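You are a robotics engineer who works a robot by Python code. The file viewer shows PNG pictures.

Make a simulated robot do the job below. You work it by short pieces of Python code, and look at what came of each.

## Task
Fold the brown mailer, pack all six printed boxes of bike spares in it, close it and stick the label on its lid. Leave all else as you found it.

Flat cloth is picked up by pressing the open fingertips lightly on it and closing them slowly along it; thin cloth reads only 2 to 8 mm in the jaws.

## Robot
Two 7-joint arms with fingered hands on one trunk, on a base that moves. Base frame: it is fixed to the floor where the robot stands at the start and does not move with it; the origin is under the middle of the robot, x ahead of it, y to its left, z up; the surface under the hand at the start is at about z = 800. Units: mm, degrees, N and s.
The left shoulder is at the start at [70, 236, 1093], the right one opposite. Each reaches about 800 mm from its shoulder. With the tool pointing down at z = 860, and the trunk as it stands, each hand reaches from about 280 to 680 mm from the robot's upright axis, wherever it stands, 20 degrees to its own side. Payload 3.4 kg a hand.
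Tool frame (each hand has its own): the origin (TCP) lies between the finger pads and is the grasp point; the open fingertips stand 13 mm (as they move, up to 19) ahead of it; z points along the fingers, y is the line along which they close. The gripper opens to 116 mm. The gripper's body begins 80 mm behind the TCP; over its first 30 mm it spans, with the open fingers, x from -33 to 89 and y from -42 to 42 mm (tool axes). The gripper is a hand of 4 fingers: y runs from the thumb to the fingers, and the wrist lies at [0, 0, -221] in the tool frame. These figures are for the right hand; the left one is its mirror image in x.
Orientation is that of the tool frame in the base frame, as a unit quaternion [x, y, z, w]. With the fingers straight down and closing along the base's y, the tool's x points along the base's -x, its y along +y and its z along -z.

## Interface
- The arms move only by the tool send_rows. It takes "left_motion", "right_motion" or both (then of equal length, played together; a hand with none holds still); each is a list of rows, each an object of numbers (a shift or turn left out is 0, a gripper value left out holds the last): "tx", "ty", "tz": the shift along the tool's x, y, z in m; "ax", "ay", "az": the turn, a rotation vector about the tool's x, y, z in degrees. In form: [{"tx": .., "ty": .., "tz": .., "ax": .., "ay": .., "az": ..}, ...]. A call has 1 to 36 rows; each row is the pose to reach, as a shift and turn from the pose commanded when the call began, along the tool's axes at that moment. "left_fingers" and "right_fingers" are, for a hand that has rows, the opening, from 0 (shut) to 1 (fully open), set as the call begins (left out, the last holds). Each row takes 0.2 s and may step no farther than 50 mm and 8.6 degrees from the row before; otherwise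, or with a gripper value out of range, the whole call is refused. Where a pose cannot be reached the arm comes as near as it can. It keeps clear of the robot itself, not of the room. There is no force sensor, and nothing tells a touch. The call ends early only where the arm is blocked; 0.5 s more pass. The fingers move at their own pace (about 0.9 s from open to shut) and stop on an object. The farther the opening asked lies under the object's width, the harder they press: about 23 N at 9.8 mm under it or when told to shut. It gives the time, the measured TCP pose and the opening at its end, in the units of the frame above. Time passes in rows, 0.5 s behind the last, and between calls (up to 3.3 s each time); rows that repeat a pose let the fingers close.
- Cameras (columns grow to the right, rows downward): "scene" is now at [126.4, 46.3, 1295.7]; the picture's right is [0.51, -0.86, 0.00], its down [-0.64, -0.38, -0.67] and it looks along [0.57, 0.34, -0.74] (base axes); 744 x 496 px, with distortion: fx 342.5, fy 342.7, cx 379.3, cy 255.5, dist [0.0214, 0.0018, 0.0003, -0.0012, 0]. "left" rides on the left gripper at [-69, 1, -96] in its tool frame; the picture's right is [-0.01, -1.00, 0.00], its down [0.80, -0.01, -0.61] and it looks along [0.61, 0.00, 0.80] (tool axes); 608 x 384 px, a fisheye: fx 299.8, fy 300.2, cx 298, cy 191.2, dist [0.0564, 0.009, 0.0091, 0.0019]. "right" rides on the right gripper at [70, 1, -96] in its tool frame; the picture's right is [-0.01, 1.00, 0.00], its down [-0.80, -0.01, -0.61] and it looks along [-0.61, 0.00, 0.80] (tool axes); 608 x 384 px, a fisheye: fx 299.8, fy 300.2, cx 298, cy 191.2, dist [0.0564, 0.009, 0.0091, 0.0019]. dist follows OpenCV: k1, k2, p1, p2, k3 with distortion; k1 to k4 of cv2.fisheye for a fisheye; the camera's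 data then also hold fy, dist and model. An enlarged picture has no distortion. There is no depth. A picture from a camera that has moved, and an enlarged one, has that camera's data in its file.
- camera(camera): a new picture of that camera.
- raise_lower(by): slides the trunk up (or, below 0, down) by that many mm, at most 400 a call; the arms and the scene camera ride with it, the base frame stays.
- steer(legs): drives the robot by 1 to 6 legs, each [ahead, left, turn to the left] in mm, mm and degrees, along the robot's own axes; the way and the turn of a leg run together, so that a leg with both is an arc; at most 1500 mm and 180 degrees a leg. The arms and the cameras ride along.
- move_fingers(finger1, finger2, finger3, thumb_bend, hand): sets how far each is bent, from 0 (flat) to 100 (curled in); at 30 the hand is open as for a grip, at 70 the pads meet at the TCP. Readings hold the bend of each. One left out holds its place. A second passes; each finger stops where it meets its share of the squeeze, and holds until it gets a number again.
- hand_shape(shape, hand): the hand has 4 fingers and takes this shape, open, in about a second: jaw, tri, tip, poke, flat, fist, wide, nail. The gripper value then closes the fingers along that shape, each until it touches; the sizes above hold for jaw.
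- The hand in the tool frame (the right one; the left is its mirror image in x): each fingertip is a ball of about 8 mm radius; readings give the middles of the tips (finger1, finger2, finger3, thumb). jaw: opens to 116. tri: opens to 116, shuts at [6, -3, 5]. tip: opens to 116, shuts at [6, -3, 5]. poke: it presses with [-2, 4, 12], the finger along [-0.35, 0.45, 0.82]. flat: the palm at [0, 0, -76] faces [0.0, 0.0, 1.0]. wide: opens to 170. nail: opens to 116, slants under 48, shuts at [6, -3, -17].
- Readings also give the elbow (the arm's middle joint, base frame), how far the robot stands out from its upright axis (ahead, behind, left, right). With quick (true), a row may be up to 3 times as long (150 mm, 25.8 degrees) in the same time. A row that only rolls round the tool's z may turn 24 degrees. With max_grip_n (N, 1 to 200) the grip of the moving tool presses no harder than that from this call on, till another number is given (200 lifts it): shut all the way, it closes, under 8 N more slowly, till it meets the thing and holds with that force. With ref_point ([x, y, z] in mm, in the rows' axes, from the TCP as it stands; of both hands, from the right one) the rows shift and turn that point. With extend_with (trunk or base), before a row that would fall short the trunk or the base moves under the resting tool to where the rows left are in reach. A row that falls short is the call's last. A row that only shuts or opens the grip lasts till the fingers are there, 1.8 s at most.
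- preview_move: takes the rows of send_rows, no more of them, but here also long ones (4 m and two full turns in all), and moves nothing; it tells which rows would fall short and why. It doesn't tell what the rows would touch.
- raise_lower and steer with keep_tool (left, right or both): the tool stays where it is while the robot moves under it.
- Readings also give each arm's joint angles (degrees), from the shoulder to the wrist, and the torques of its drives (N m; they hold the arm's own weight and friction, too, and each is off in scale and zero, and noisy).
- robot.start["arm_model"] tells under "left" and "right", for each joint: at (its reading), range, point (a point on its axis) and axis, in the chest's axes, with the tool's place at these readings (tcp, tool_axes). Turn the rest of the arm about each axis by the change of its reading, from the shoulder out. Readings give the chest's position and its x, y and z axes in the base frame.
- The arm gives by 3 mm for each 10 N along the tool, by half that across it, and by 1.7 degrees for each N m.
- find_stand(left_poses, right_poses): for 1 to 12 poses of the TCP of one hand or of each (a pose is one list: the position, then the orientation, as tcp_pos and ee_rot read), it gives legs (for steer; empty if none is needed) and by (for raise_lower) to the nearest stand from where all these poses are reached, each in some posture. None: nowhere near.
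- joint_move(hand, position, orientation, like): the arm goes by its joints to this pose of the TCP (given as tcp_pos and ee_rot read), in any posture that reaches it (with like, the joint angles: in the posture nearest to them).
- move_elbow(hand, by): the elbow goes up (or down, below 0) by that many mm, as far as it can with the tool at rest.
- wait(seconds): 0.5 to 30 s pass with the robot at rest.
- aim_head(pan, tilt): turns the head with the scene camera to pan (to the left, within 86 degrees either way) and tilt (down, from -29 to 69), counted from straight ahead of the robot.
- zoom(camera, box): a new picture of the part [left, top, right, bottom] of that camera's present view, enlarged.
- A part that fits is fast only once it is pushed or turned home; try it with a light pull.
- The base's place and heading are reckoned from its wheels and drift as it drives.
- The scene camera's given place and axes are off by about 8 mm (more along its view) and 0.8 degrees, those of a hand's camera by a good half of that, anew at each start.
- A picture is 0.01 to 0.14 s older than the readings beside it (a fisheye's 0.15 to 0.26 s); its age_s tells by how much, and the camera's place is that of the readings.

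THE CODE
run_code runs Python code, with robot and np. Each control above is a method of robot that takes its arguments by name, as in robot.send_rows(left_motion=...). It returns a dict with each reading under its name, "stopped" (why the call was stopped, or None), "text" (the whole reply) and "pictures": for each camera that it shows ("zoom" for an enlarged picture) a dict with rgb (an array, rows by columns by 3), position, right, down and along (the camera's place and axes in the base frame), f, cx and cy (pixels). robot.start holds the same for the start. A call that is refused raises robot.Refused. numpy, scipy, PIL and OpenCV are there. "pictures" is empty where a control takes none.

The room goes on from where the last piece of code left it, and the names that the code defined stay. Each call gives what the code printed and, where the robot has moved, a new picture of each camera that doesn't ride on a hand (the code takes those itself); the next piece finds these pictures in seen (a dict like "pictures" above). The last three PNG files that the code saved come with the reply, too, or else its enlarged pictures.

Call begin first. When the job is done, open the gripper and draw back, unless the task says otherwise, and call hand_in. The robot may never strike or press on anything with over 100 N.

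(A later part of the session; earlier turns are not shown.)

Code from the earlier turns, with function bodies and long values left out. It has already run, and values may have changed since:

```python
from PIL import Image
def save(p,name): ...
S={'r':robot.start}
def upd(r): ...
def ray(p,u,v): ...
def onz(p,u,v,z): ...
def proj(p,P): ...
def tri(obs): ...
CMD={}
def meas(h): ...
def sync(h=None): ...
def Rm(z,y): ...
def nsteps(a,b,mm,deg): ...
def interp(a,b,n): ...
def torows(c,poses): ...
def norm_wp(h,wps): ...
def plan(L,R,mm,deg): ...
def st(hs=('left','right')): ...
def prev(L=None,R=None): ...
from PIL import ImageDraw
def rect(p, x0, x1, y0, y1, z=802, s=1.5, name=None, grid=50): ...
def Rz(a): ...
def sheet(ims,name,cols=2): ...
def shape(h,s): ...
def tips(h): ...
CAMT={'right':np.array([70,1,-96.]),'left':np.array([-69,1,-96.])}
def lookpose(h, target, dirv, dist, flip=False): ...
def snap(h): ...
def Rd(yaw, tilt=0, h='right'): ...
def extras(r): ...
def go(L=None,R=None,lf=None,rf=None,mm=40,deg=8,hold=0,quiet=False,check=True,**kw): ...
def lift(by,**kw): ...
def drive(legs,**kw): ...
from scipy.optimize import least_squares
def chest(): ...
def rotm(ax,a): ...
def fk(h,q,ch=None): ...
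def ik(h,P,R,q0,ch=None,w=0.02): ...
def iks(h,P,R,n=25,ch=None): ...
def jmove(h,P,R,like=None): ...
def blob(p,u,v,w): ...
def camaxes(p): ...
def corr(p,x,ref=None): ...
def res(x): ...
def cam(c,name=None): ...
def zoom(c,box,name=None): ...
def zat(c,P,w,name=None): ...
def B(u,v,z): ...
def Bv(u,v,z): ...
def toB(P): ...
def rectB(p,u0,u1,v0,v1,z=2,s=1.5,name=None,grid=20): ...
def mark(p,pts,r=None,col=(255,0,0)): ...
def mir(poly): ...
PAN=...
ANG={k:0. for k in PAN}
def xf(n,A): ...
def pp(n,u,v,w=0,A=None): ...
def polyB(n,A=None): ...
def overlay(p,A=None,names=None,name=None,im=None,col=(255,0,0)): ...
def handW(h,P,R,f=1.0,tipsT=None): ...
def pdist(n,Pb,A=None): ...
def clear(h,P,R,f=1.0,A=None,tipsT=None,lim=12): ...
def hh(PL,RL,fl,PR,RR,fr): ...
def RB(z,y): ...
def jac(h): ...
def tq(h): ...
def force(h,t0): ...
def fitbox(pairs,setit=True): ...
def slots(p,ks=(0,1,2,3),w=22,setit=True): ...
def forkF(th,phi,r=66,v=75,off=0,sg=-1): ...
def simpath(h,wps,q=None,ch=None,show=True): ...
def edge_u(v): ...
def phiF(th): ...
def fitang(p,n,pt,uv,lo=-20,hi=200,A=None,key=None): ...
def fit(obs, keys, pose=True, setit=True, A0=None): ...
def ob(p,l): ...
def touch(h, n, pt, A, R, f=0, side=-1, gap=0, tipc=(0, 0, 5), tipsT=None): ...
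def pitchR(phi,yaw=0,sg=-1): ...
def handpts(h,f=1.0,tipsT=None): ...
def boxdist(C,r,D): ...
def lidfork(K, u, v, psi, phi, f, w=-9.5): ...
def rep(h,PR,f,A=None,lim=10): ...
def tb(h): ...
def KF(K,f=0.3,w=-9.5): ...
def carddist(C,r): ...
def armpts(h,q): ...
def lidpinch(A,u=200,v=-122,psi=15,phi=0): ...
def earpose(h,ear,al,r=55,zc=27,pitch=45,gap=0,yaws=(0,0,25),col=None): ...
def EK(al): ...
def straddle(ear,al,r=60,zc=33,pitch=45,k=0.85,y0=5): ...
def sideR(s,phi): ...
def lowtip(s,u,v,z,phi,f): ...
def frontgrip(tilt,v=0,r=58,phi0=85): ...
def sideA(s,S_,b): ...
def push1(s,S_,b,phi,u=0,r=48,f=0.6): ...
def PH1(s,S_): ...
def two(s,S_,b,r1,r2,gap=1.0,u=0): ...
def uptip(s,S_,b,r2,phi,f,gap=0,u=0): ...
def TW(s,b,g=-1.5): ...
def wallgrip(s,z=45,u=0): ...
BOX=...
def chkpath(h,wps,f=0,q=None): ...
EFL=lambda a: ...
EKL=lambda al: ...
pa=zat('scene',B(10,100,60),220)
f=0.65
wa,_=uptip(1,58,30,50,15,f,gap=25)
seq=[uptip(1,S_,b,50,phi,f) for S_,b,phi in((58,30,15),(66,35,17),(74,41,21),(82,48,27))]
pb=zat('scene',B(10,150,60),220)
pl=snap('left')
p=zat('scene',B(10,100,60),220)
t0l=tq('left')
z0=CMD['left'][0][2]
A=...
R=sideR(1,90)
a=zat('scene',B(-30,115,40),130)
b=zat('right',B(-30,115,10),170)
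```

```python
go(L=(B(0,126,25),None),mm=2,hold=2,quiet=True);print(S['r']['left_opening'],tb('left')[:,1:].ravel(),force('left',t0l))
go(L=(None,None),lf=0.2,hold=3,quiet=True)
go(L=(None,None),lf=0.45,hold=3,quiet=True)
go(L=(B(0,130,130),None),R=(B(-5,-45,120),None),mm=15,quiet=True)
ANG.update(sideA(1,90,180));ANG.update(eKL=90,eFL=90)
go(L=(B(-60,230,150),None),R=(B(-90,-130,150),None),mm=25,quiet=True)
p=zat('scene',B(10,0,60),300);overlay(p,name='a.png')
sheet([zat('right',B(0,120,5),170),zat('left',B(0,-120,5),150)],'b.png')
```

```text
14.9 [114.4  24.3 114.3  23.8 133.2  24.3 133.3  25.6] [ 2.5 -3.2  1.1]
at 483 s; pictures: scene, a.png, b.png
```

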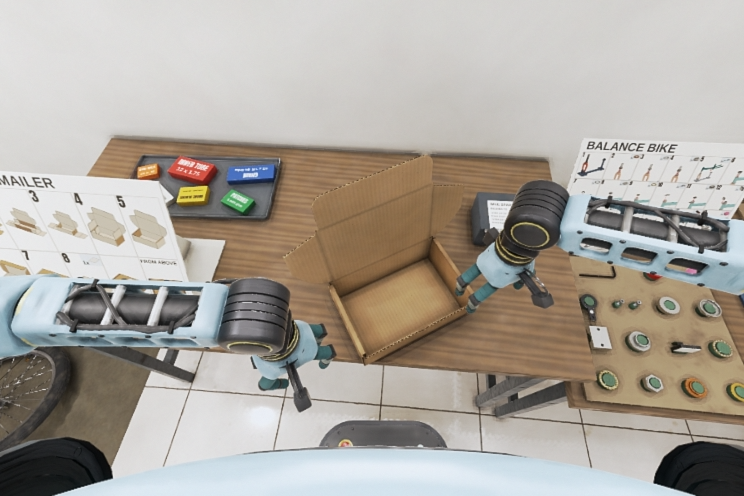

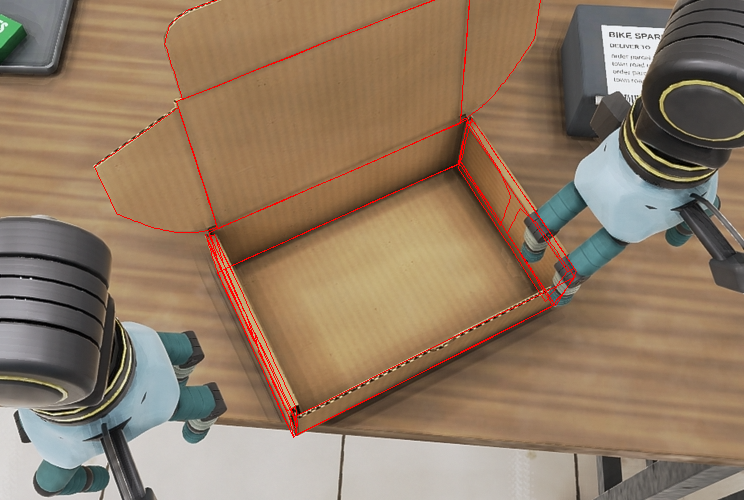

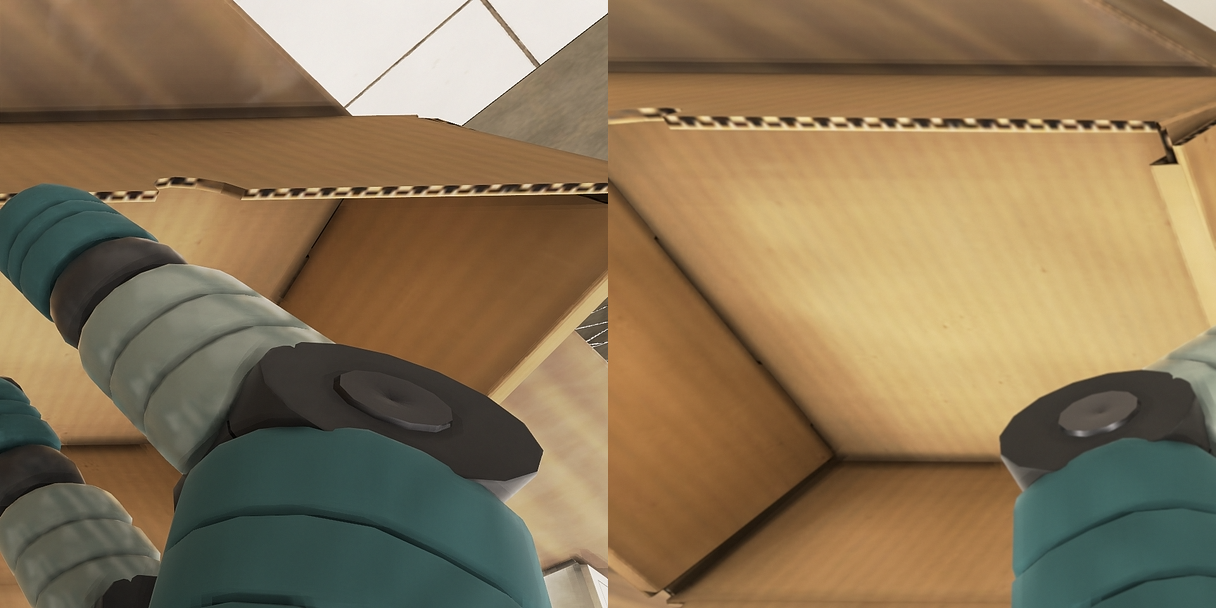

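```python
upd(robot.aim_head(pan=30,tilt=42))
t1=zat('scene',[950,720,815],190,'a.png')
rect(t1,780,1130,520,1000,z=825,s=2.2,name='b.png')
```

```text
at 484 s; pictures: scene, a.png, b.png
```

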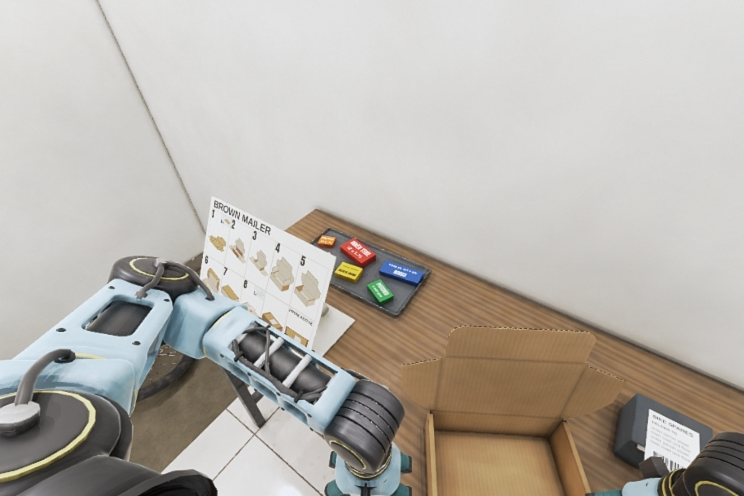

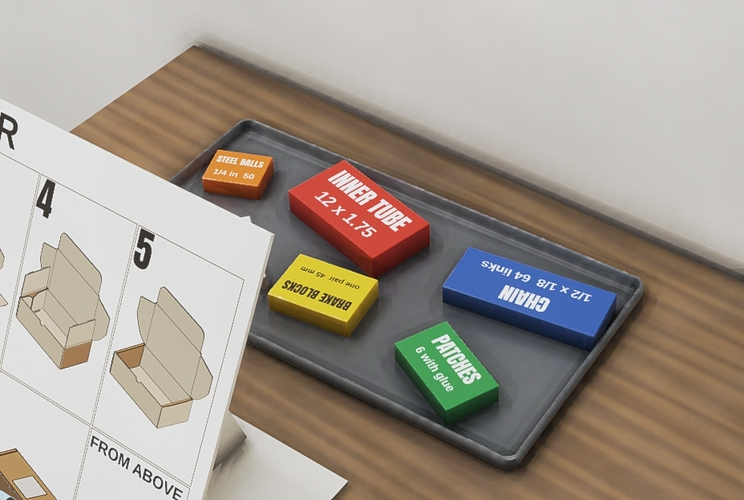

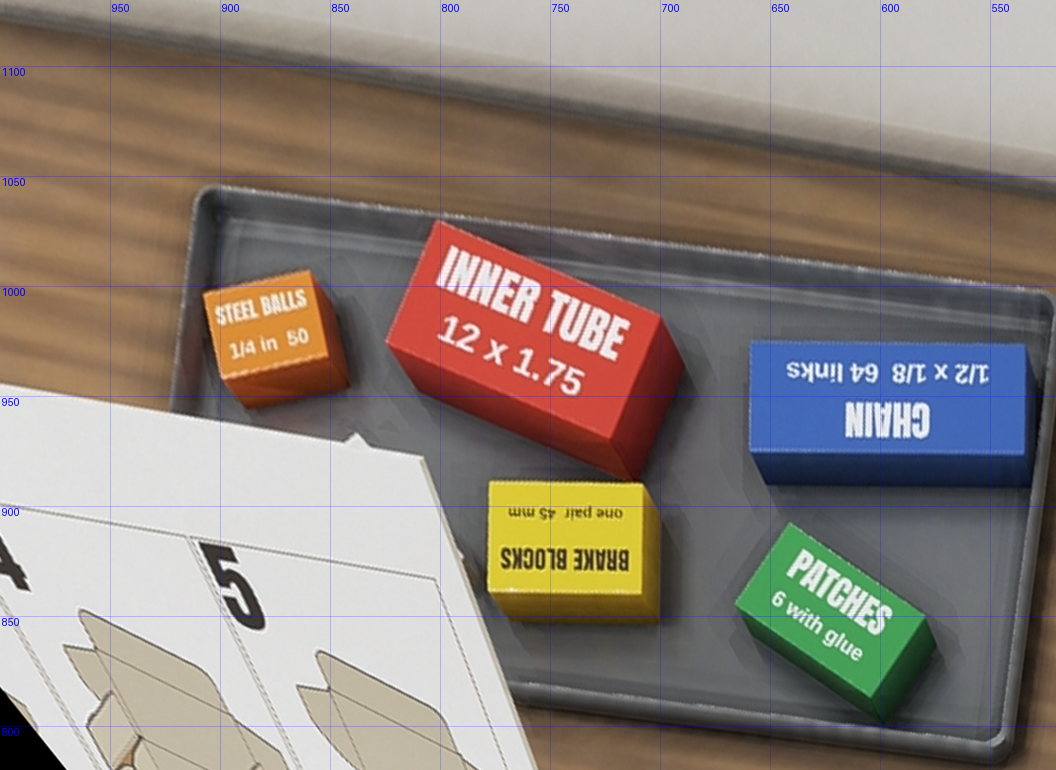

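```python
upd(robot.aim_head(pan=0,tilt=60))
# camera looking level toward +x under the table, then back at the column
def campose(h,C,dirv):
    a=np.array(dirv,float);a/=np.linalg.norm(a);sd=np.cross([0,0,1],a);sd/=np.linalg.norm(sd);up=np.cross(a,sd)
    z=0.795*a-0.607*up;xx=0.607*a+0.795*up   # xx: from the camera side toward the far side
    sx=1 if h=='left' else -1;R=Rm(z,np.cross(z,sx*xx));return np.array(C,float)-R.apply(CAMT[h]),R
w1=campose('left',[270,560,720],[1,-0.35,-0.35]);w2=campose('left',[300,640,900],[-0.6,-0.8,-0.45])
print(w1[0],w2[0])
chkpath('left',[([300,520,900],Rd(180)),w1])
prev(L=[([300,520,900],Rd(180)),w1])
```

```text
[375.2 524.2 679.7] [237.  554.3 848.4]
[300 520 900] q [  46.   73. -114.  142.   27.  -67.    2.] e15.0 card 286
[375. 524. 680.] q [  22.   44. -116.   82.  -45.  -47.   40.] e0.0 card 210
left hand would fall short: row 1 (row 1: joint 4 at its end (1 is at the shoulder); short by 69.0 mm and 11.0 degrees; another posture of the arm reaches the last pose; with extend_with the robot looks for a place from which the rows are in reach)
left fingertips at the last pose, as now bent (base frame): [[353.0, 495.0, 665.0], [382.0, 484.0, 687.0], [405.0, 549.0, 686.0], [376.0, 559.0, 666.0]]
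at 485 s; pictures: scene
```

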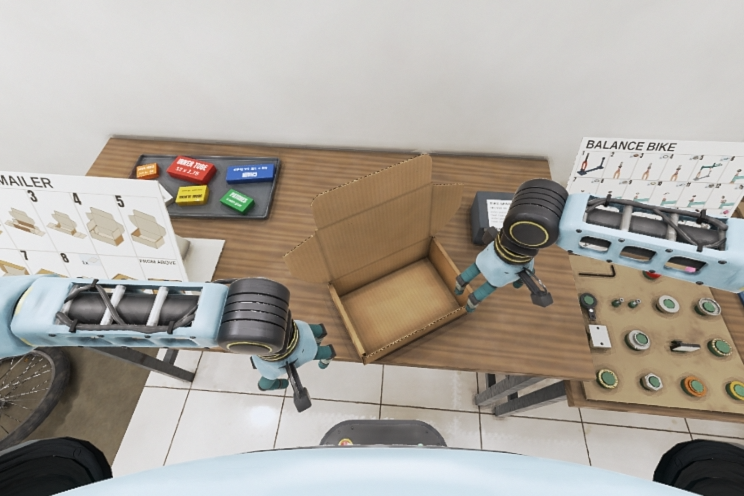

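```python
wl=[([330,520,850],Rd(180)),([300,600,750],Rd(180)),([300,620,640],Rd(170,15))]
chkpath('left',wl);go(L=wl,lf=1,mm=30,quiet=True)
u1=snap('left')
go(L=[([270,680,680],Rd(130)),([230,720,700],Rd(70))],mm=30,quiet=True);u2=snap('left')
go(L=([100,740,700],Rd(85,20)),mm=30);u3=snap('left')
sheet([u1,u2,u3],'a.png')
```

```text
[330 520 850] q [  47.   68. -115.  133.   27.  -62.    2.] e0.0 card 243
Traceback (most recent call last):
  File "code86", line 3, in <module>
    chkpath('left',wl);go(L=wl,lf=1,mm=30,quiet=True)
    ~~~~~~~^^^^^^^^^^^
  File "code75", line 12, in chkpath
    for P,R in interp(a,w,nsteps(a,w,40,10)):
                          ~~~~~~^^^^^^^^^^^
  File "code3", line 12, in nsteps
    return max(1,int(np.ceil(max(np.linalg.norm(b[0]-a[0])/mm,np.degrees((a[1].inv()*b[1]).magnitude())/deg)-1e-6)))
                                                ~~~~^~~~~
TypeError: unsupported operand type(s) for -: 'list' and 'list'
at 485 s; pictures: none, as the robot has not moved
```

```python
def chkpath(h,wps,f=0,q=None):
    q=np.array(S['r'][h+'_joint angles'],float) if q is None else q;a=CMD[h]
    for w in norm_wp(h,wps):
        em=0;cd=999
        for P,R in interp(a,w,nsteps(a,w,40,10)):
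            q,e=ik(h,P,R,q);em=max(em,e);cd=min(cd,carddist(*handW(h,P,R,f)),carddist(*armpts(h,q)))
        a=w;print(np.round(w[0]),'q',np.round(q),'e%.1f'%em,'card %.0f'%cd)
wl=[([330,520,850],Rd(180)),([300,600,750],Rd(180)),([300,620,640],Rd(170,-15))]
chkpath('left',wl);go(L=wl,lf=1,mm=30,quiet=True)
u1=snap('left')
go(L=[([270,680,680],Rd(130)),([230,720,700],Rd(70))],mm=30,quiet=True);u2=snap('left')
go(L=([100,740,700],Rd(85,-20)),mm=30);u3=snap('left')
sheet([u1,u2,u3],'a.png')
```

```text
[330. 520. 850.] q [  47.   68. -115.  133.   27.  -62.    2.] e0.0 card 243
[300. 600. 750.] q [  36.   67. -119.  111.   15.  -40.    5.] e0.0 card 219
[300. 620. 640.] q [  37.   42. -127.   71.   64.  -26.  -37.] e0.0 card 167
left [100.2 740.1 698.3] err [ 0.2  0.1 -1.7] 0.1 deg open 115.5 J [3.7, 56.7, -119.8, 86.9, -17.4, -53.7, -55.7] elb [240.3, 758.6, 1159.7]
at 495 s; pictures: scene, a.png
```

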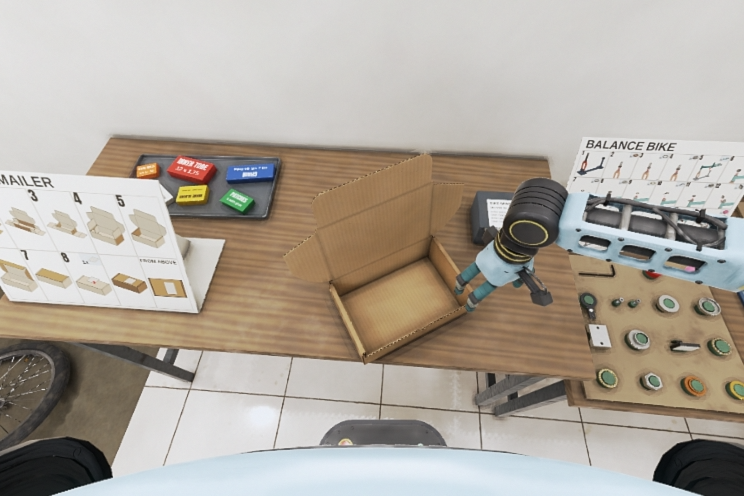

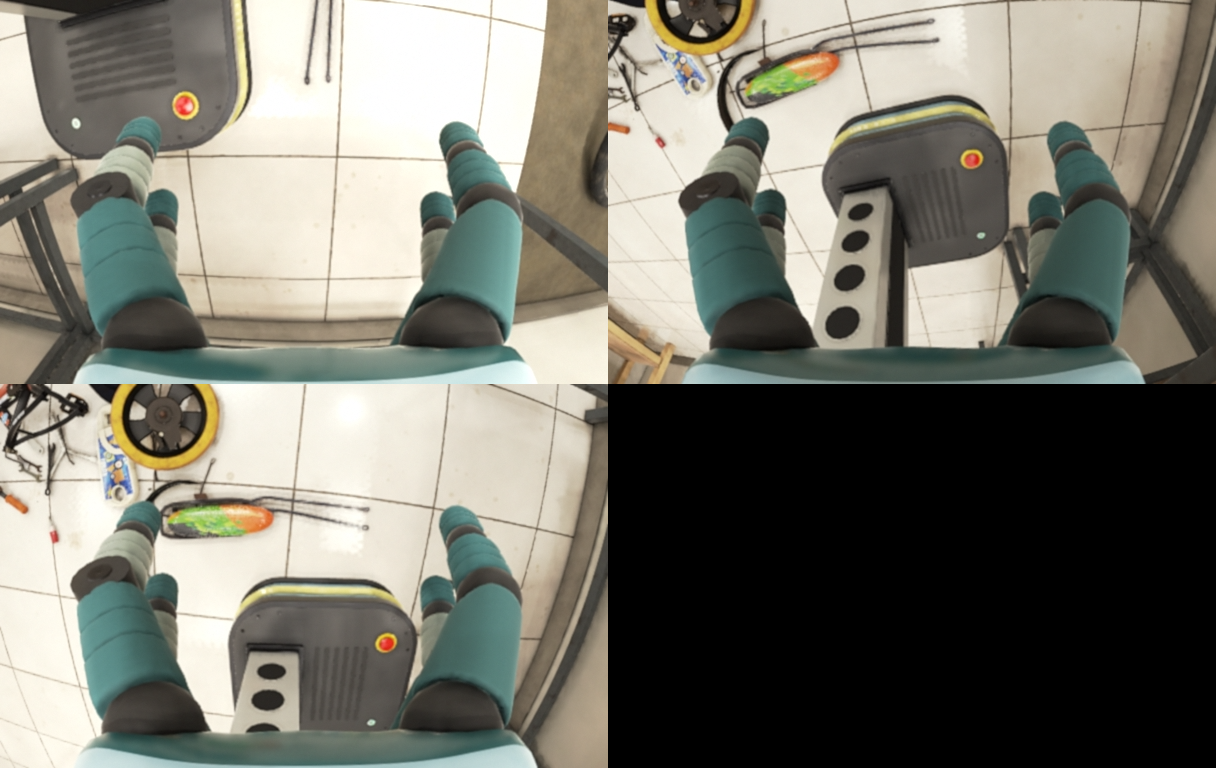

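```python
print('col',tri([(u3,298,268),(u2,281,187)]))
print('spoke',tri([(u3,366,143),(u2,328,41),(u1,307,80)]),tri([(u3,366,125),(u2,324,21),(u1,329,79)]))
print('base left',[onz(u3,u,v,z) for u,v,z in((320,193,60),(320,203,150),(400,215,150),(240,215,150))])
print(S['r']['robot x, y, heading'],S['r']['chest position'])
wl=[([230,720,700],Rd(100)),([300,620,760],Rd(170)),([350,520,880],Rd(180)),([430,470,960],Rd(180))]
go(L=wl,mm=30)
```

```text
col (array([ 79.7, 418.8, 255.4]), [np.float64(1.5284044278424544), np.float64(1.5284044278424351)])
spoke (array([279.7, 644. ,  12.7]), [np.float64(2.6870694151098955), np.float64(1.7153835687867642), np.float64(2.2428743460245304)]) (array([284.3, 695.1,   7.3]), [np.float64(0.5899037261515435), np.float64(0.5673404368362612), np.float64(0.4040879827566667)])
base left [array([145.5, 526. ,  60. ]), array([139.5, 530.4, 150. ]), array([338.4, 484.1, 150. ]), array([-55.7, 512.4, 150. ])]
[132.5, 316.6, -5.8] [127.1, 315.2, 1331.2]
left [430.6 468.2 961.7] err [ 0.6 -1.8  1.7] 0.3 deg open 115.5 J [47.2, 62.6, -81.6, 136.7, 55.0, -83.8, -9.7] elb [356.4, 762.2, 1231.4]
at 501 s; pictures: scene
```

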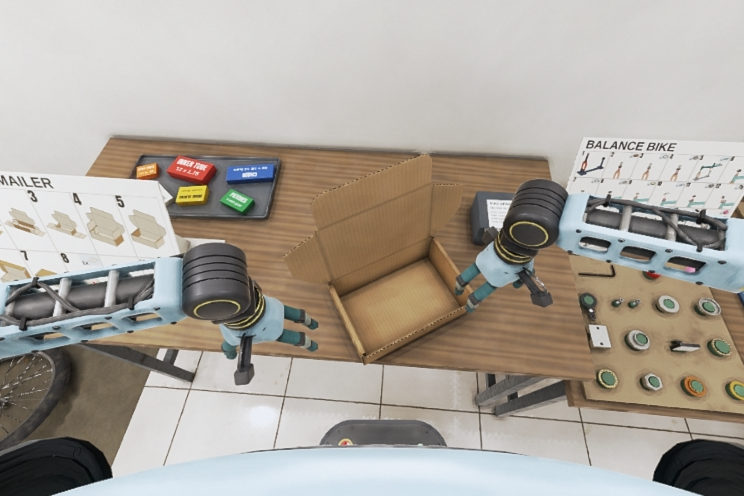

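```python
go(R=([420,0,1000],Rd(0)),mm=30,quiet=True)
g=wallgrip(1)
go(L=[(B(-40,150,140),g[1]),(g[0]+[0,0,60],g[1])],lf=0.35,mm=25,quiet=True)
drive([[110,30,-4]],keep_tool='left')
p=zat('scene',B(10,0,60),300);overlay(p,name='a.png');overlay(snap('left'),name='b.png');st()
```

```text
None {} [240.1, 328.7, -9.8]
left [483.4 351.9 909.9] err [-0.5  0.   0.1] 0.0 deg open 39.9 J [37.2, 34.8, -87.9, 126.7, 38.2, -92.6, 31.0] elb [516.8, 655.8, 1142.6]
right [ 507.4   -5.2 1000.4] err [-0.5 -0.1  0.1] 0.0 deg open 86.3 J [61.4, 82.6, -84.8, 134.2, 70.8, -76.2, -41.8] elb [279.1, -186.1, 1306.8]
at 509 s; pictures: scene, a.png, b.png
```

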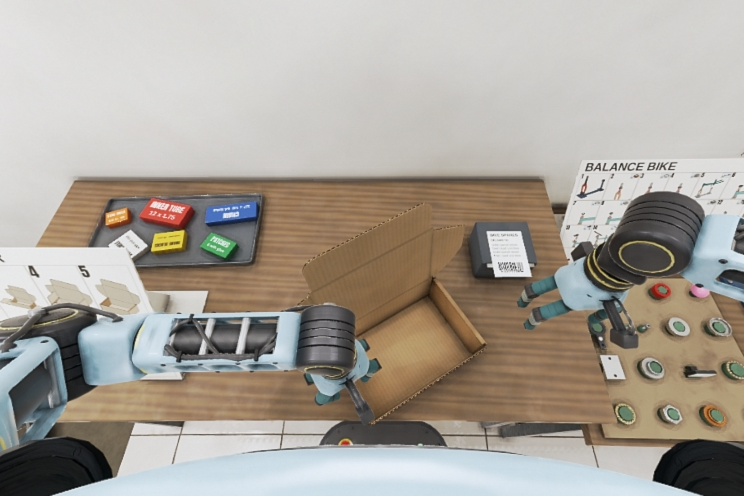

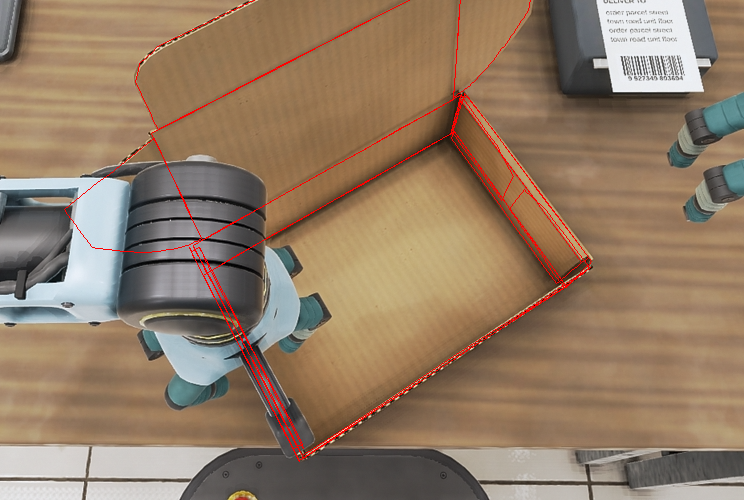

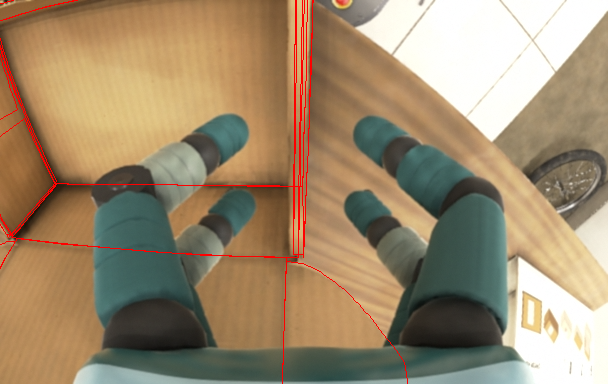

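```python
g=wallgrip(1);go(L=g,mm=15,quiet=True);go(L=(None,None),lf=0,hold=3,quiet=True)
old=dict(BOX);new={'o':np.array([690.,320,800]),'a':-9.75}
W=[]
for t in np.linspace(0,1,9)[1:]:
    BOX={'o':old['o']+(new['o']-old['o'])*t,'a':old['a']+(new['a']-old['a'])*t};W.append(wallgrip(1,46))
chkpath('left',W[3::4])
go(L=W,mm=10,deg=2.5,hold=1)
go(L=(None,None),lf=0.35,hold=2,quiet=True)
go(L=[(CMD['left'][0]+[0,0,80],None),(B(-100,160,160),None)],mm=25,quiet=True)
p=zat('scene',B(20,0,60),300);overlay(p,name='a.png')
```

```text
[597. 403. 851.] q [ 44.  42. -87. 108.  48. -74.  -4.] e0.0 card 119
[711. 445. 851.] q [ 51.  41. -85.  87.  61. -69. -40.] e0.0 card 81
left [709.8 444.5 851.7] err [-1.6 -0.2  0.7] 0.4 deg open 6.2 J [51.5, 41.6, -84.9, 88.5, 60.6, -68.8, -38.6] elb [545.8, 677.8, 1196.4]
at 523 s; pictures: scene, a.png
```

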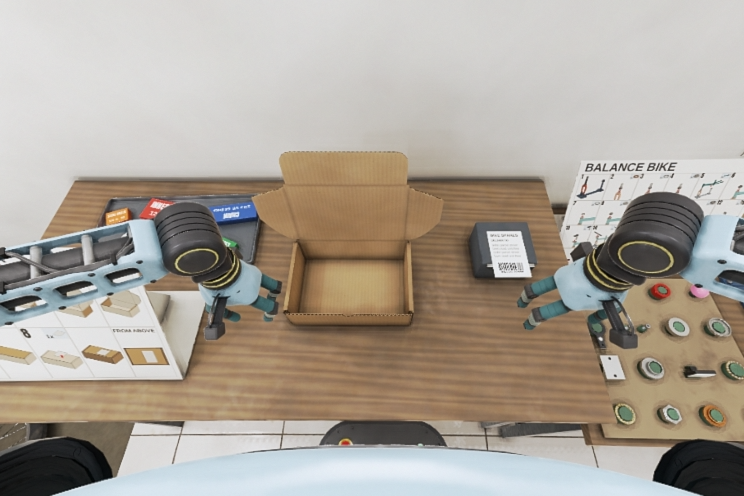

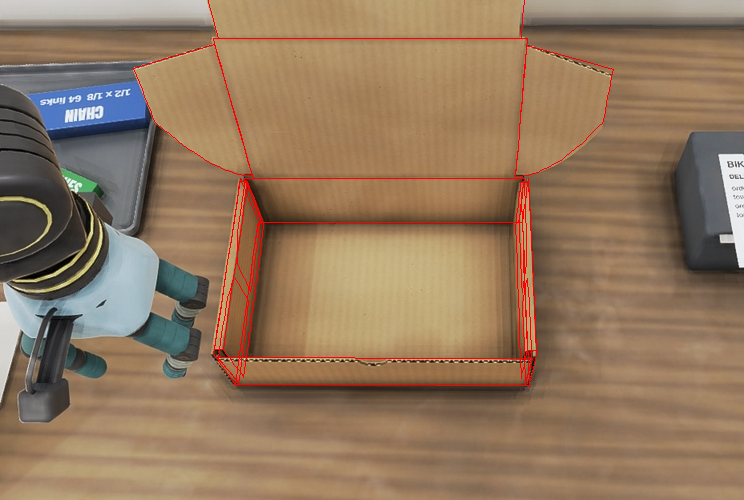

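```python
go(L=([620,520,1040],Rd(170)),R=([500,-10,1020],Rd(-10)),mm=25,quiet=True)
lift(50)
x,y,a=S['r']['robot x, y, heading'];d=Rz(-a).apply([435-x,378-y,0])
q=np.array(S['r']['left_joint angles']);C,r_=armpts('left',q);Ch,rh=handW('left',*CMD['left'],0.35)
print(d,[ (round(carddist(C+np.array([435-x,378-y,0])*t,r_)),round(carddist(Ch+np.array([435-x,378-y,0])*t,rh))) for t in(0,.25,.5,.75,1)])
drive([[d[0]*0.5,d[1]*0.5,0]]);
x,y,a=S['r']['robot x, y, heading'];d=Rz(-a).apply([435-x,378-y,0])
drive([[d[0],d[1],0],[0,0,-15-a]]);st()
upd(robot.aim_head(pan=35,tilt=58))
```

```text
None {} [240.7, 328.9, 1380.2]
[183.7  81.8   0. ] [(238, 110), (218, 88), (207, 72), (204, 80), (207, 111)]
None {} [335.6, 354.6, -9.9]
None {} [441.1, 379.3, -15.0]
left [ 835.2  533.  1090.4] err [0. 0. 0.] 0.0 deg open 41.3 J [63.0, 76.0, -76.7, 134.1, 76.5, -85.2, -32.2] elb [716.0, 814.3, 1342.7]
right [ 670.9   15.4 1069.4] err [0. 0. 0.] 0.0 deg open 86.3 J [66.4, 86.1, -86.2, 137.1, 74.2, -77.8, -37.2] elb [418.1, -142.6, 1364.4]
at 532 s; pictures: scene
```

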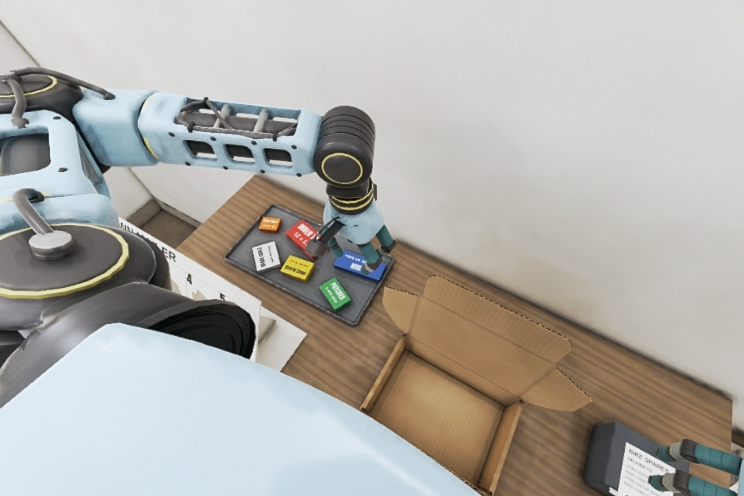

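```python
lift(-70,keep_tool='both')
wl=[([870,640,1020],Rd(170,-20))]
chkpath('left',wl+[([890,790,1000],Rd(175,-15))])
go(L=wl,lf=1,mm=25,quiet=True)
upd(robot.wait(seconds=0.5));h1=cam('left','a.png')
go(L=([890,790,1000],Rd(175,-15)),mm=25);h2=snap('left');save(h2,'b.png')
go(L=([800,560,1130],Rd(170)),mm=25,quiet=True)
t2=zat('scene',[930,730,815],190,'c.png')
```

```text
None {} [439.9, 376.9, 1308.8]
[ 870.  640. 1020.] q [ 65.  78. -76. 107.  93. -98. -56.] e0.0 card 136
[ 890.  790. 1000.] q [ 62.  90. -79.  93.  93. -88. -78.] e0.0 card 117
left [ 886.8  790.1 1000.7] err [-3.2  0.1  0.7] 0.3 deg open 115.3 J [57.6, 91.4, -74.9, 94.2, 92.9, -87.5, -77.4] elb [663.3, 849.5, 1302.4]
at 542 s; pictures: scene, a.png, b.png, c.png
```

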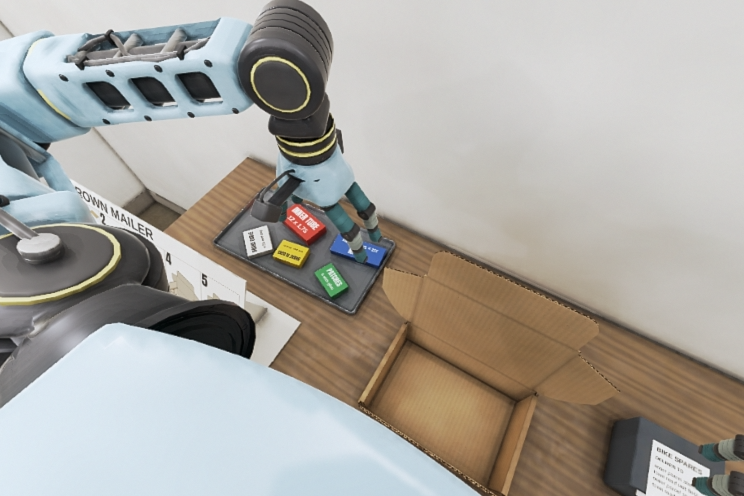

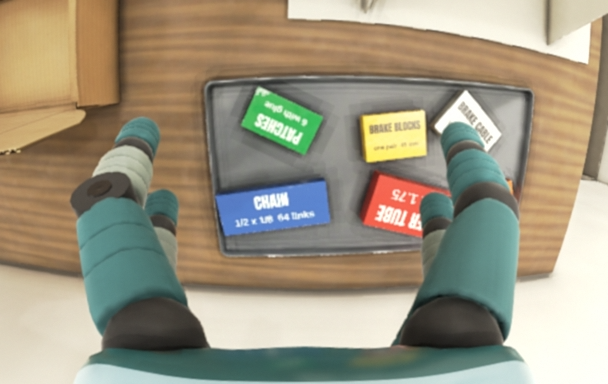

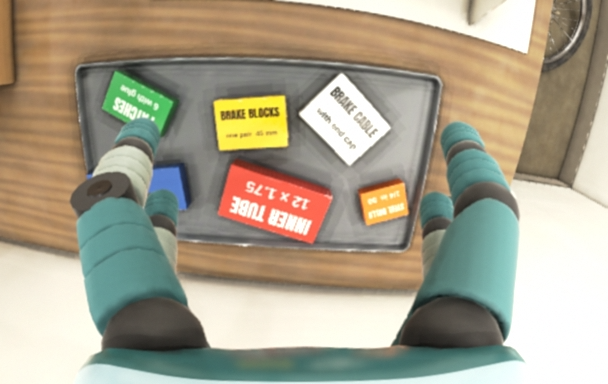

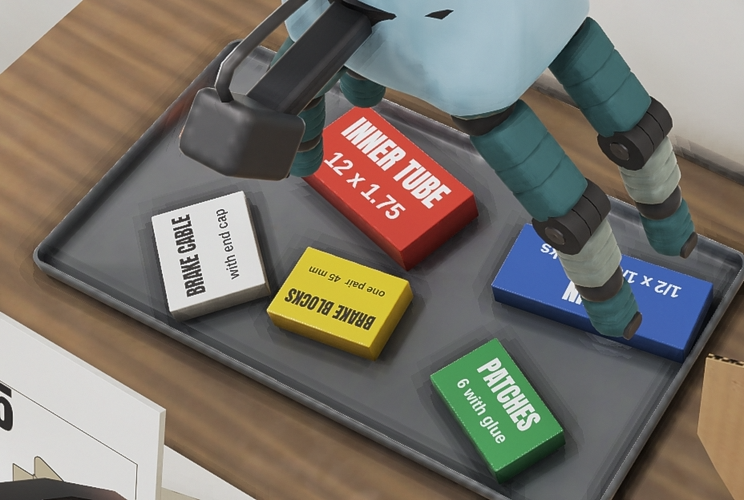

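```python
# corner keys: (sa,sb,top) with a along the long side (toward +y), b across (toward +x)
def cub(x,k,zb=802.5):
    c,s=np.cos(np.radians(x[2])),np.sin(np.radians(x[2]));a=np.array([c,s,0]);b=np.array([s,-c,0])
    return np.array([x[0],x[1],0])+a*k[0]*x[3]/2+b*k[1]*x[4]/2+[0,0,zb+x[5]*k[2]]
NL,NH,FH,FL=(-1,-1,1),(1,-1,1),(1,1,1),(-1,1,1);NLb=(-1,-1,0)
OB={'green':([853,623,60,72,44,20],[(h1,NL,(257,88)),(h1,NH,(322,116)),(h1,FH,(303,156)),(h1,FL,(241,126)),(t2,NL,(498,470)),(t2,NH,(431,375)),(t2,FH,(496,338)),(t2,FL,(565,431)),(t2,NLb,(500,486))]),
'yellow':([886,743,90,70,50,16],[(h1,NL,(362,115)),(h1,NH,(424,110)),(h1,FH,(427,156)),(h1,FL,(366,163)),(h2,NL,(214,98)),(h2,NH,(286,96)),(h2,FH,(288,146)),(h2,FL,(217,151)),(t2,NL,(370,346)),(t2,NH,(267,309)),(t2,FH,(307,246)),(t2,FL,(410,281)),(t2,NLb,(372,360))]),
'red':([975,755,68,110,59,30],[(h2,NL,(232,164)),(h2,NH,(331,196)),(h2,FH,(312,243)),(h2,FL,(218,213)),(t2,NL,(402,251)),(t2,FL,(474,195)),(t2,NLb,(406,269))]),
'blue':([950,597,90,124,50,18],[(h1,NL,(216,195)),(h1,NH,(326,180)),(h1,FH,(330,223)),(h1,FL,(224,236)),(t2,NH,(493,286)),(t2,FH,(528,223)),(t2,FL,(713,283)),(t2,NL,(684,348)),(t2,NLb,(683,361))]),
'white':([880,830,40,70,60,14],[(h2,NL,(342,73)),(h2,NH,(391,126)),(h2,FH,(349,165)),(h2,FL,(299,113)),(t2,NL,(170,311)),(t2,NH,(151,217)),(t2,FH,(245,191)),(t2,FL,(266,281)),(t2,NLb,(178,322))]),
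'orange':([985,877,100,48,38,18],[(h2,NL,(359,192)),(h2,NH,(404,181)),(h2,FH,(409,215)),(h2,FL,(366,226)),(t1,NH,(203,179)),(t1,FH,(218,150)),(t1,FL,(272,156)),(t1,NL,(258,186)),(t1,NLb,(259,199))])}
IT={}
for n,(x0,ob_) in OB.items():
    s=least_squares(lambda x:np.concatenate([(proj(p,cub(x,k))[0]-uv)*(1 if p.get('model')=='fisheye' else 0.5) for p,k,uv in ob_]),x0)
    IT[n]=s.x;print(n,s.x,'rms %.1f'%s.fun.std())
TRAY=[onz(h1,203,80,812),onz(h1,214,259,812),onz(h2,444,76,812),onz(h2,411,253,812)];print(TRAY)
upd(robot.aim_head(pan=0,tilt=66))
p=zat('scene',B(20,0,60),380);overlay(p,name='a.png')
```

```text
green [855.8 622.2  55.9  74.3  45.   20.6] rms 0.9
yellow [888.7 743.7  88.2  71.3  51.2  20.3] rms 1.1
red [976.9 758.7  66.7 108.4  59.6  24.9] rms 0.8
blue [952.5 596.7  89.3 124.9  50.3  19.7] rms 0.8
white [892.2 838.6  40.9  73.9  58.8  16.5] rms 0.5
orange [987.3 881.7 102.1  50.7  42.5  17.4] rms 0.7
[array([796.9, 543.9, 812. ]), array([1012.3,  506.7,  812. ]), array([848.8, 946.6, 812. ]), array([1062.9,  923.1,  812. ])]
at 543 s; pictures: scene, a.png
```

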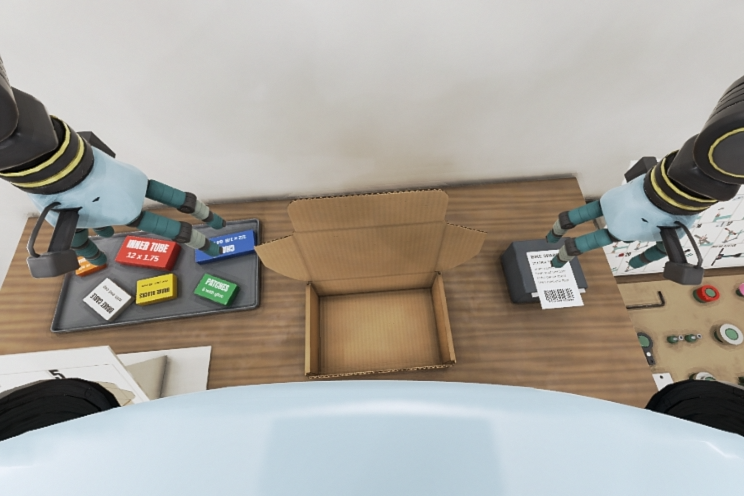

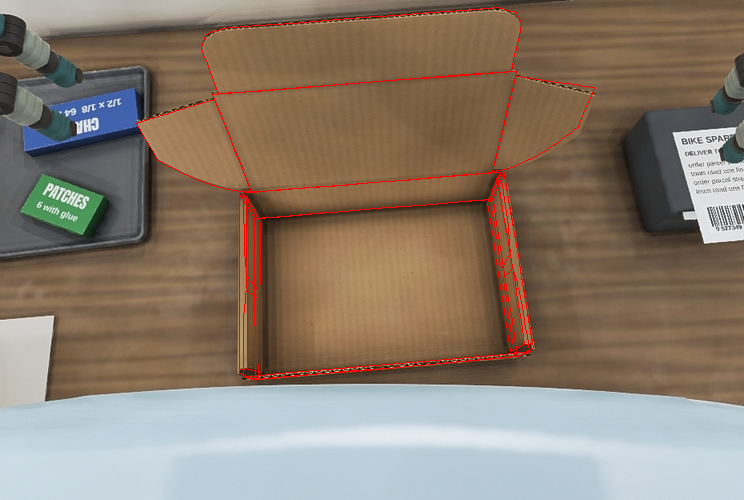

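```python
def grasp(n,off=0,zt=813.5,dpsi=0):
    x=IT[n];a=np.array([np.cos(np.radians(x[2])),np.sin(np.radians(x[2])),0])
    return np.array([x[0],x[1],zt+5])+a*off,Rd(180+x[2]+dpsi)
def itempts(n,P,R,off=0,zt=813.5):
    x=IT[n];Pg,Rg=grasp(n,off,zt);C=np.array([cub(x,(i,j,k)) for i in(-1,-.5,0,.5,1) for j in(-1,0,1) for k in(0,1)])
    return R.apply(Rg.inv().apply(C-Pg))+P
def pathcheck(h,wps,f,item=None,off=0,zt=813.5,a=None,q=None):
    q=np.array(S['r'][h+'_joint angles'],float) if q is None else q;a=a or CMD[h]
    for w in norm_wp(h,wps):
        em=0;cd=ca=999;bx={}
        for P,R in interp(a,w,nsteps(a,w,25,10)):
            q,e=ik(h,P,R,q);em=max(em,e);C,r=handW(h,P,R,f)
            if item: I=itempts(item,P,R,off,zt);C=np.vstack([C,I]);r=np.r_[r,np.zeros(len(I))]
            Ca,ra=armpts(h,q);cd=min(cd,carddist(C,r));ca=min(ca,carddist(Ca,ra))
            Pb=Rz(-BOX['a']).apply(np.vstack([C,Ca])-BOX['o']);rr=np.r_[r,ra]
            for n in PAN:
                if n[0] in 'eST': continue
                d=(pdist(n,Pb)[0]-rr).min()
                if d<25: bx[n]=min(bx.get(n,99),round(float(d)))
        a=w;print(np.round(w[0]),'q',np.round(q),'e%.1f'%em,'card %.0f arm %.0f'%(cd,ca),bx,'elb',np.round(fk(h,q)[2][3]))
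    return q
def place(n,u,v,zb,off=0,zt=813.5): return B(u+off,v,zb+(zt+5-802.5)),Rd(180+BOX['a'])
def transit(g,pl):
    return [(g[0]+[0,0,60],g[1]),(np.array([min(g[0][0],900),min(g[0][1],700),940]),Rd(180+45)),([790,600,945],Rd(180+45)),([725,555,945],Rd(180+35)),(B(-10,120,145),Rd(180+5)),(np.r_[pl[0][:2],935],pl[1])]
g=grasp('red',-5,815);pl_=place('red',-5,47,3,-5,815)
q=pathcheck('left',[([880,660,1050],Rd(200)),(g[0]+[0,0,90],g[1]),g],0.62)
pathcheck('left',transit(g,pl_)+[pl_],0.52,'red',-5,815,a=g,q=q)
```

```text
[ 880.  660. 1050.] q [ 58.  95. -67. 123.  87. -81. -26.] e0.0 card 107 arm 175 {} elb [ 645.  848. 1319.]
[975. 754. 910.] q [ 50.  77. -74.  81.  85. -66.  -4.] e0.0 card 129 arm 106 {} elb [ 705.  817. 1259.]
[975. 754. 820.] q [ 44.  65. -77.  65.  85. -56.  -9.] e0.0 card 210 arm 64 {} elb [ 726.  787. 1214.]
[975. 754. 880.] q [ 48.  73. -75.  76.  85. -62.  -5.] e0.0 card 210 arm 72 {} elb [ 712.  809. 1245.]
[900. 700. 940.] q [ 48.  89. -75. 109.  80. -65.  -8.] e0.0 card 132 arm 98 {} elb [ 665.  841. 1294.]
[790. 600. 945.] q [ 45.  90. -79. 137.  64. -67.  22.] e0.0 card 66 arm 94 {} elb [ 659.  844. 1295.]
[725. 555. 945.] q [ 55.  81. -95. 142.  59. -73.  26.] e20.6 card 59 arm 79 {} elb [ 691.  827. 1268.]
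[700. 440. 945.] q [  64.   51. -103.  142.   53.  -83.   25.] e19.9 card 80 arm 81 {} elb [ 782.  729. 1219.]
[688. 368. 935.] q [  64.   32. -103.  131.   56.  -85.   18.] e0.0 card 186 arm 91 {} elb [ 809.  645. 1197.]
[688. 368. 820.] q [  54.   28. -112.  113.   44.  -72.   15.] e0.0 card 235 arm 57 {'F': 22, 'IL': 10, 'base': 0} elb [ 787.  634. 1154.]
at 543 s; pictures: none, as the robot has not moved
```

```python
lift(65,keep_tool='both')
upd(robot.aim_head(pan=30,tilt=58))
def armclear(h='left'): return round(carddist(*armpts(h,np.array(S['r'][h+'_joint angles']))))
def ovit(p,names,im=None):
    im=im or Image.fromarray(p['rgb']);d=ImageDraw.Draw(im)
    for n in names:
        P=[cub(IT[n],k) for k in(NL,NH,FH,FL,NL)];d.line([tuple(x) for x in proj(p,P)],fill=(0,255,255))
    return im
q=pathcheck('left',[([880,660,1050],Rd(200)),(g[0]+[0,0,90],g[1]),g],0.62)
pathcheck('left',transit(g,pl_)+[pl_],0.52,'red',-5,815,a=g,q=q)
go(L=[([880,660,1050],Rd(200)),(g[0]+[0,0,90],g[1]),(g[0]+[0,0,35],g[1])],lf=0.62,mm=25);print(armclear())
p=snap('left');gt=[g[0]+g[1].apply([x,y,5]) for x in(19,-19) for y in(44,-44)]
im=ovit(p,IT);d=ImageDraw.Draw(im)
for u,v in proj(p,gt): d.ellipse([u-3,v-3,u+3,v+3],fill=(255,0,255))
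im.resize((1216,768)).save('a.png')
```

```text
None {} [441.2, 377.8, 1374.3]
[ 880.  660. 1050.] q [ 59.  91. -79. 120.  80. -72. -24.] e0.0 card 107 arm 203 {} elb [ 659.  846. 1369.]
[975. 754. 910.] q [ 50.  69. -83.  71.  87. -57.  -7.] e0.0 card 129 arm 137 {} elb [ 724.  799. 1299.]
[975. 754. 820.] q [ 43.  53. -83.  47.  92. -49. -18.] e0.0 card 210 arm 91 {} elb [ 745.  748. 1241.]
[975. 754. 880.] q [ 47.  65. -83.  65.  88. -54.  -9.] e0.0 card 210 arm 102 {} elb [ 731.  787. 1282.]
[900. 700. 940.] q [ 49.  82. -85. 101.  76. -57.  -7.] e0.0 card 132 arm 125 {} elb [ 686.  831. 1334.]
[790. 600. 945.] q [ 44.  82. -89. 128.  55. -61.  25.] e0.0 card 66 arm 99 {} elb [ 680.  833. 1329.]
[725. 555. 945.] q [ 40.  77. -93. 138.  42. -67.  31.] e0.0 card 59 arm 90 {} elb [ 689.  823. 1307.]
[700. 440. 945.] q [ 45.  49. -96. 132.  41. -82.  18.] e0.0 card 80 arm 89 {} elb [ 750.  734. 1231.]
[688. 368. 935.] q [ 47.  32. -98. 122.  43. -85.  10.] e0.0 card 186 arm 84 {} elb [ 770.  658. 1203.]
[688. 368. 820.] q [  39.   26. -103.  100.   35.  -69.    5.] e0.0 card 235 arm 46 {'F': 22, 'IL': 10, 'base': 0} elb [ 744.  638. 1171.]
left [976.  753.8 855.3] err [ 1.1 -0.4  0.3] 0.3 deg open 70.1 J [44.7, 60.8, -82.2, 58.3, 88.7, -51.2, -12.0] elb [733.9, 772.9, 1266.4]
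110
at 551 s; pictures: scene, a.png
```

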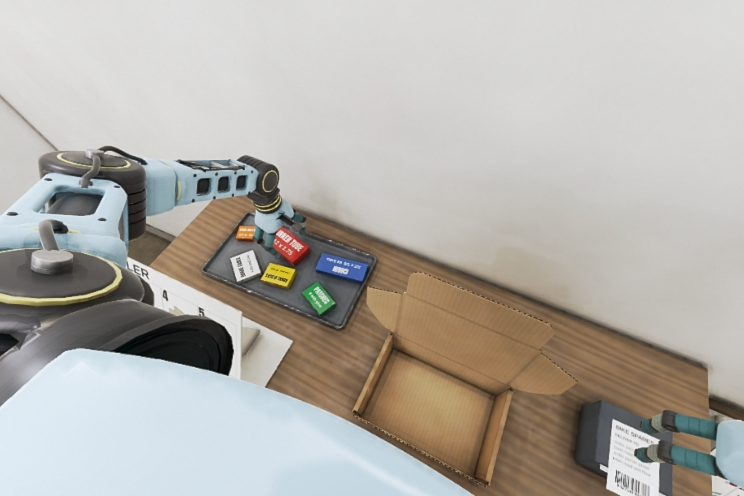

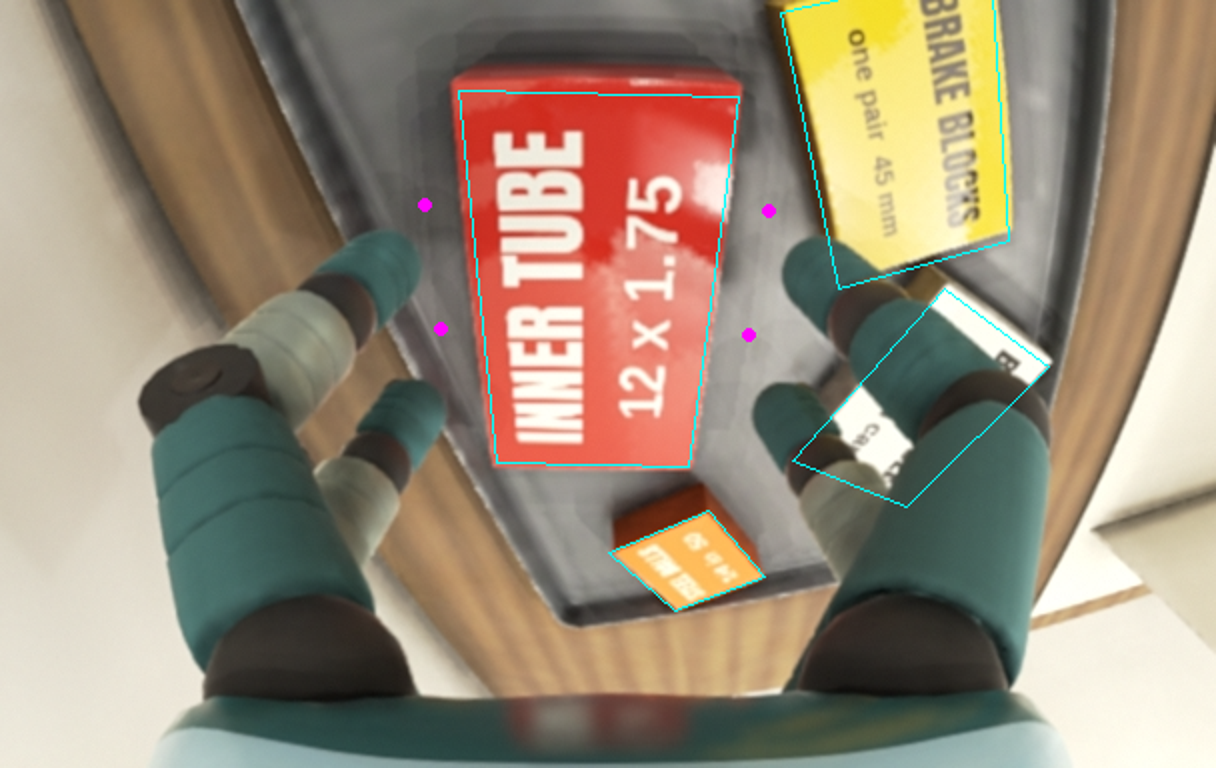

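```python
go(L=g,mm=10,hold=1,quiet=True);t0l=tq('left')
go(L=(None,None),lf=0,hold=3,quiet=True);print(S['r']['left_opening'],S['r']['left_fingertips'])
T=transit(g,pl_)
go(L=T[0],mm=12,quiet=True);print(S['r']['left_opening']);a=cam('left')
for w in T[1:]:
    go(L=w,mm=22,deg=6,quiet=True);print(S['r']['left_opening'],armclear(),S['r']['left_elbow'])
b=snap('left');sheet([a,overlay(b)],'a.png')
```

```text
52.3 [[-19.5, 35.2, 4.8], [18.8, 35.0, 3.9], [18.9, -33.5, 3.4], [-19.3, -33.1, 3.8]]
52.3
52.3 138 [683.3, 831.3, 1330.2]
52.3 101 [680.3, 834.1, 1324.7]
52.3 94 [687.4, 825.3, 1309.2]
52.3 93 [751.8, 735.4, 1232.6]
52.3 85 [766.1, 656.6, 1201.2]
at 564 s; pictures: scene, a.png
```

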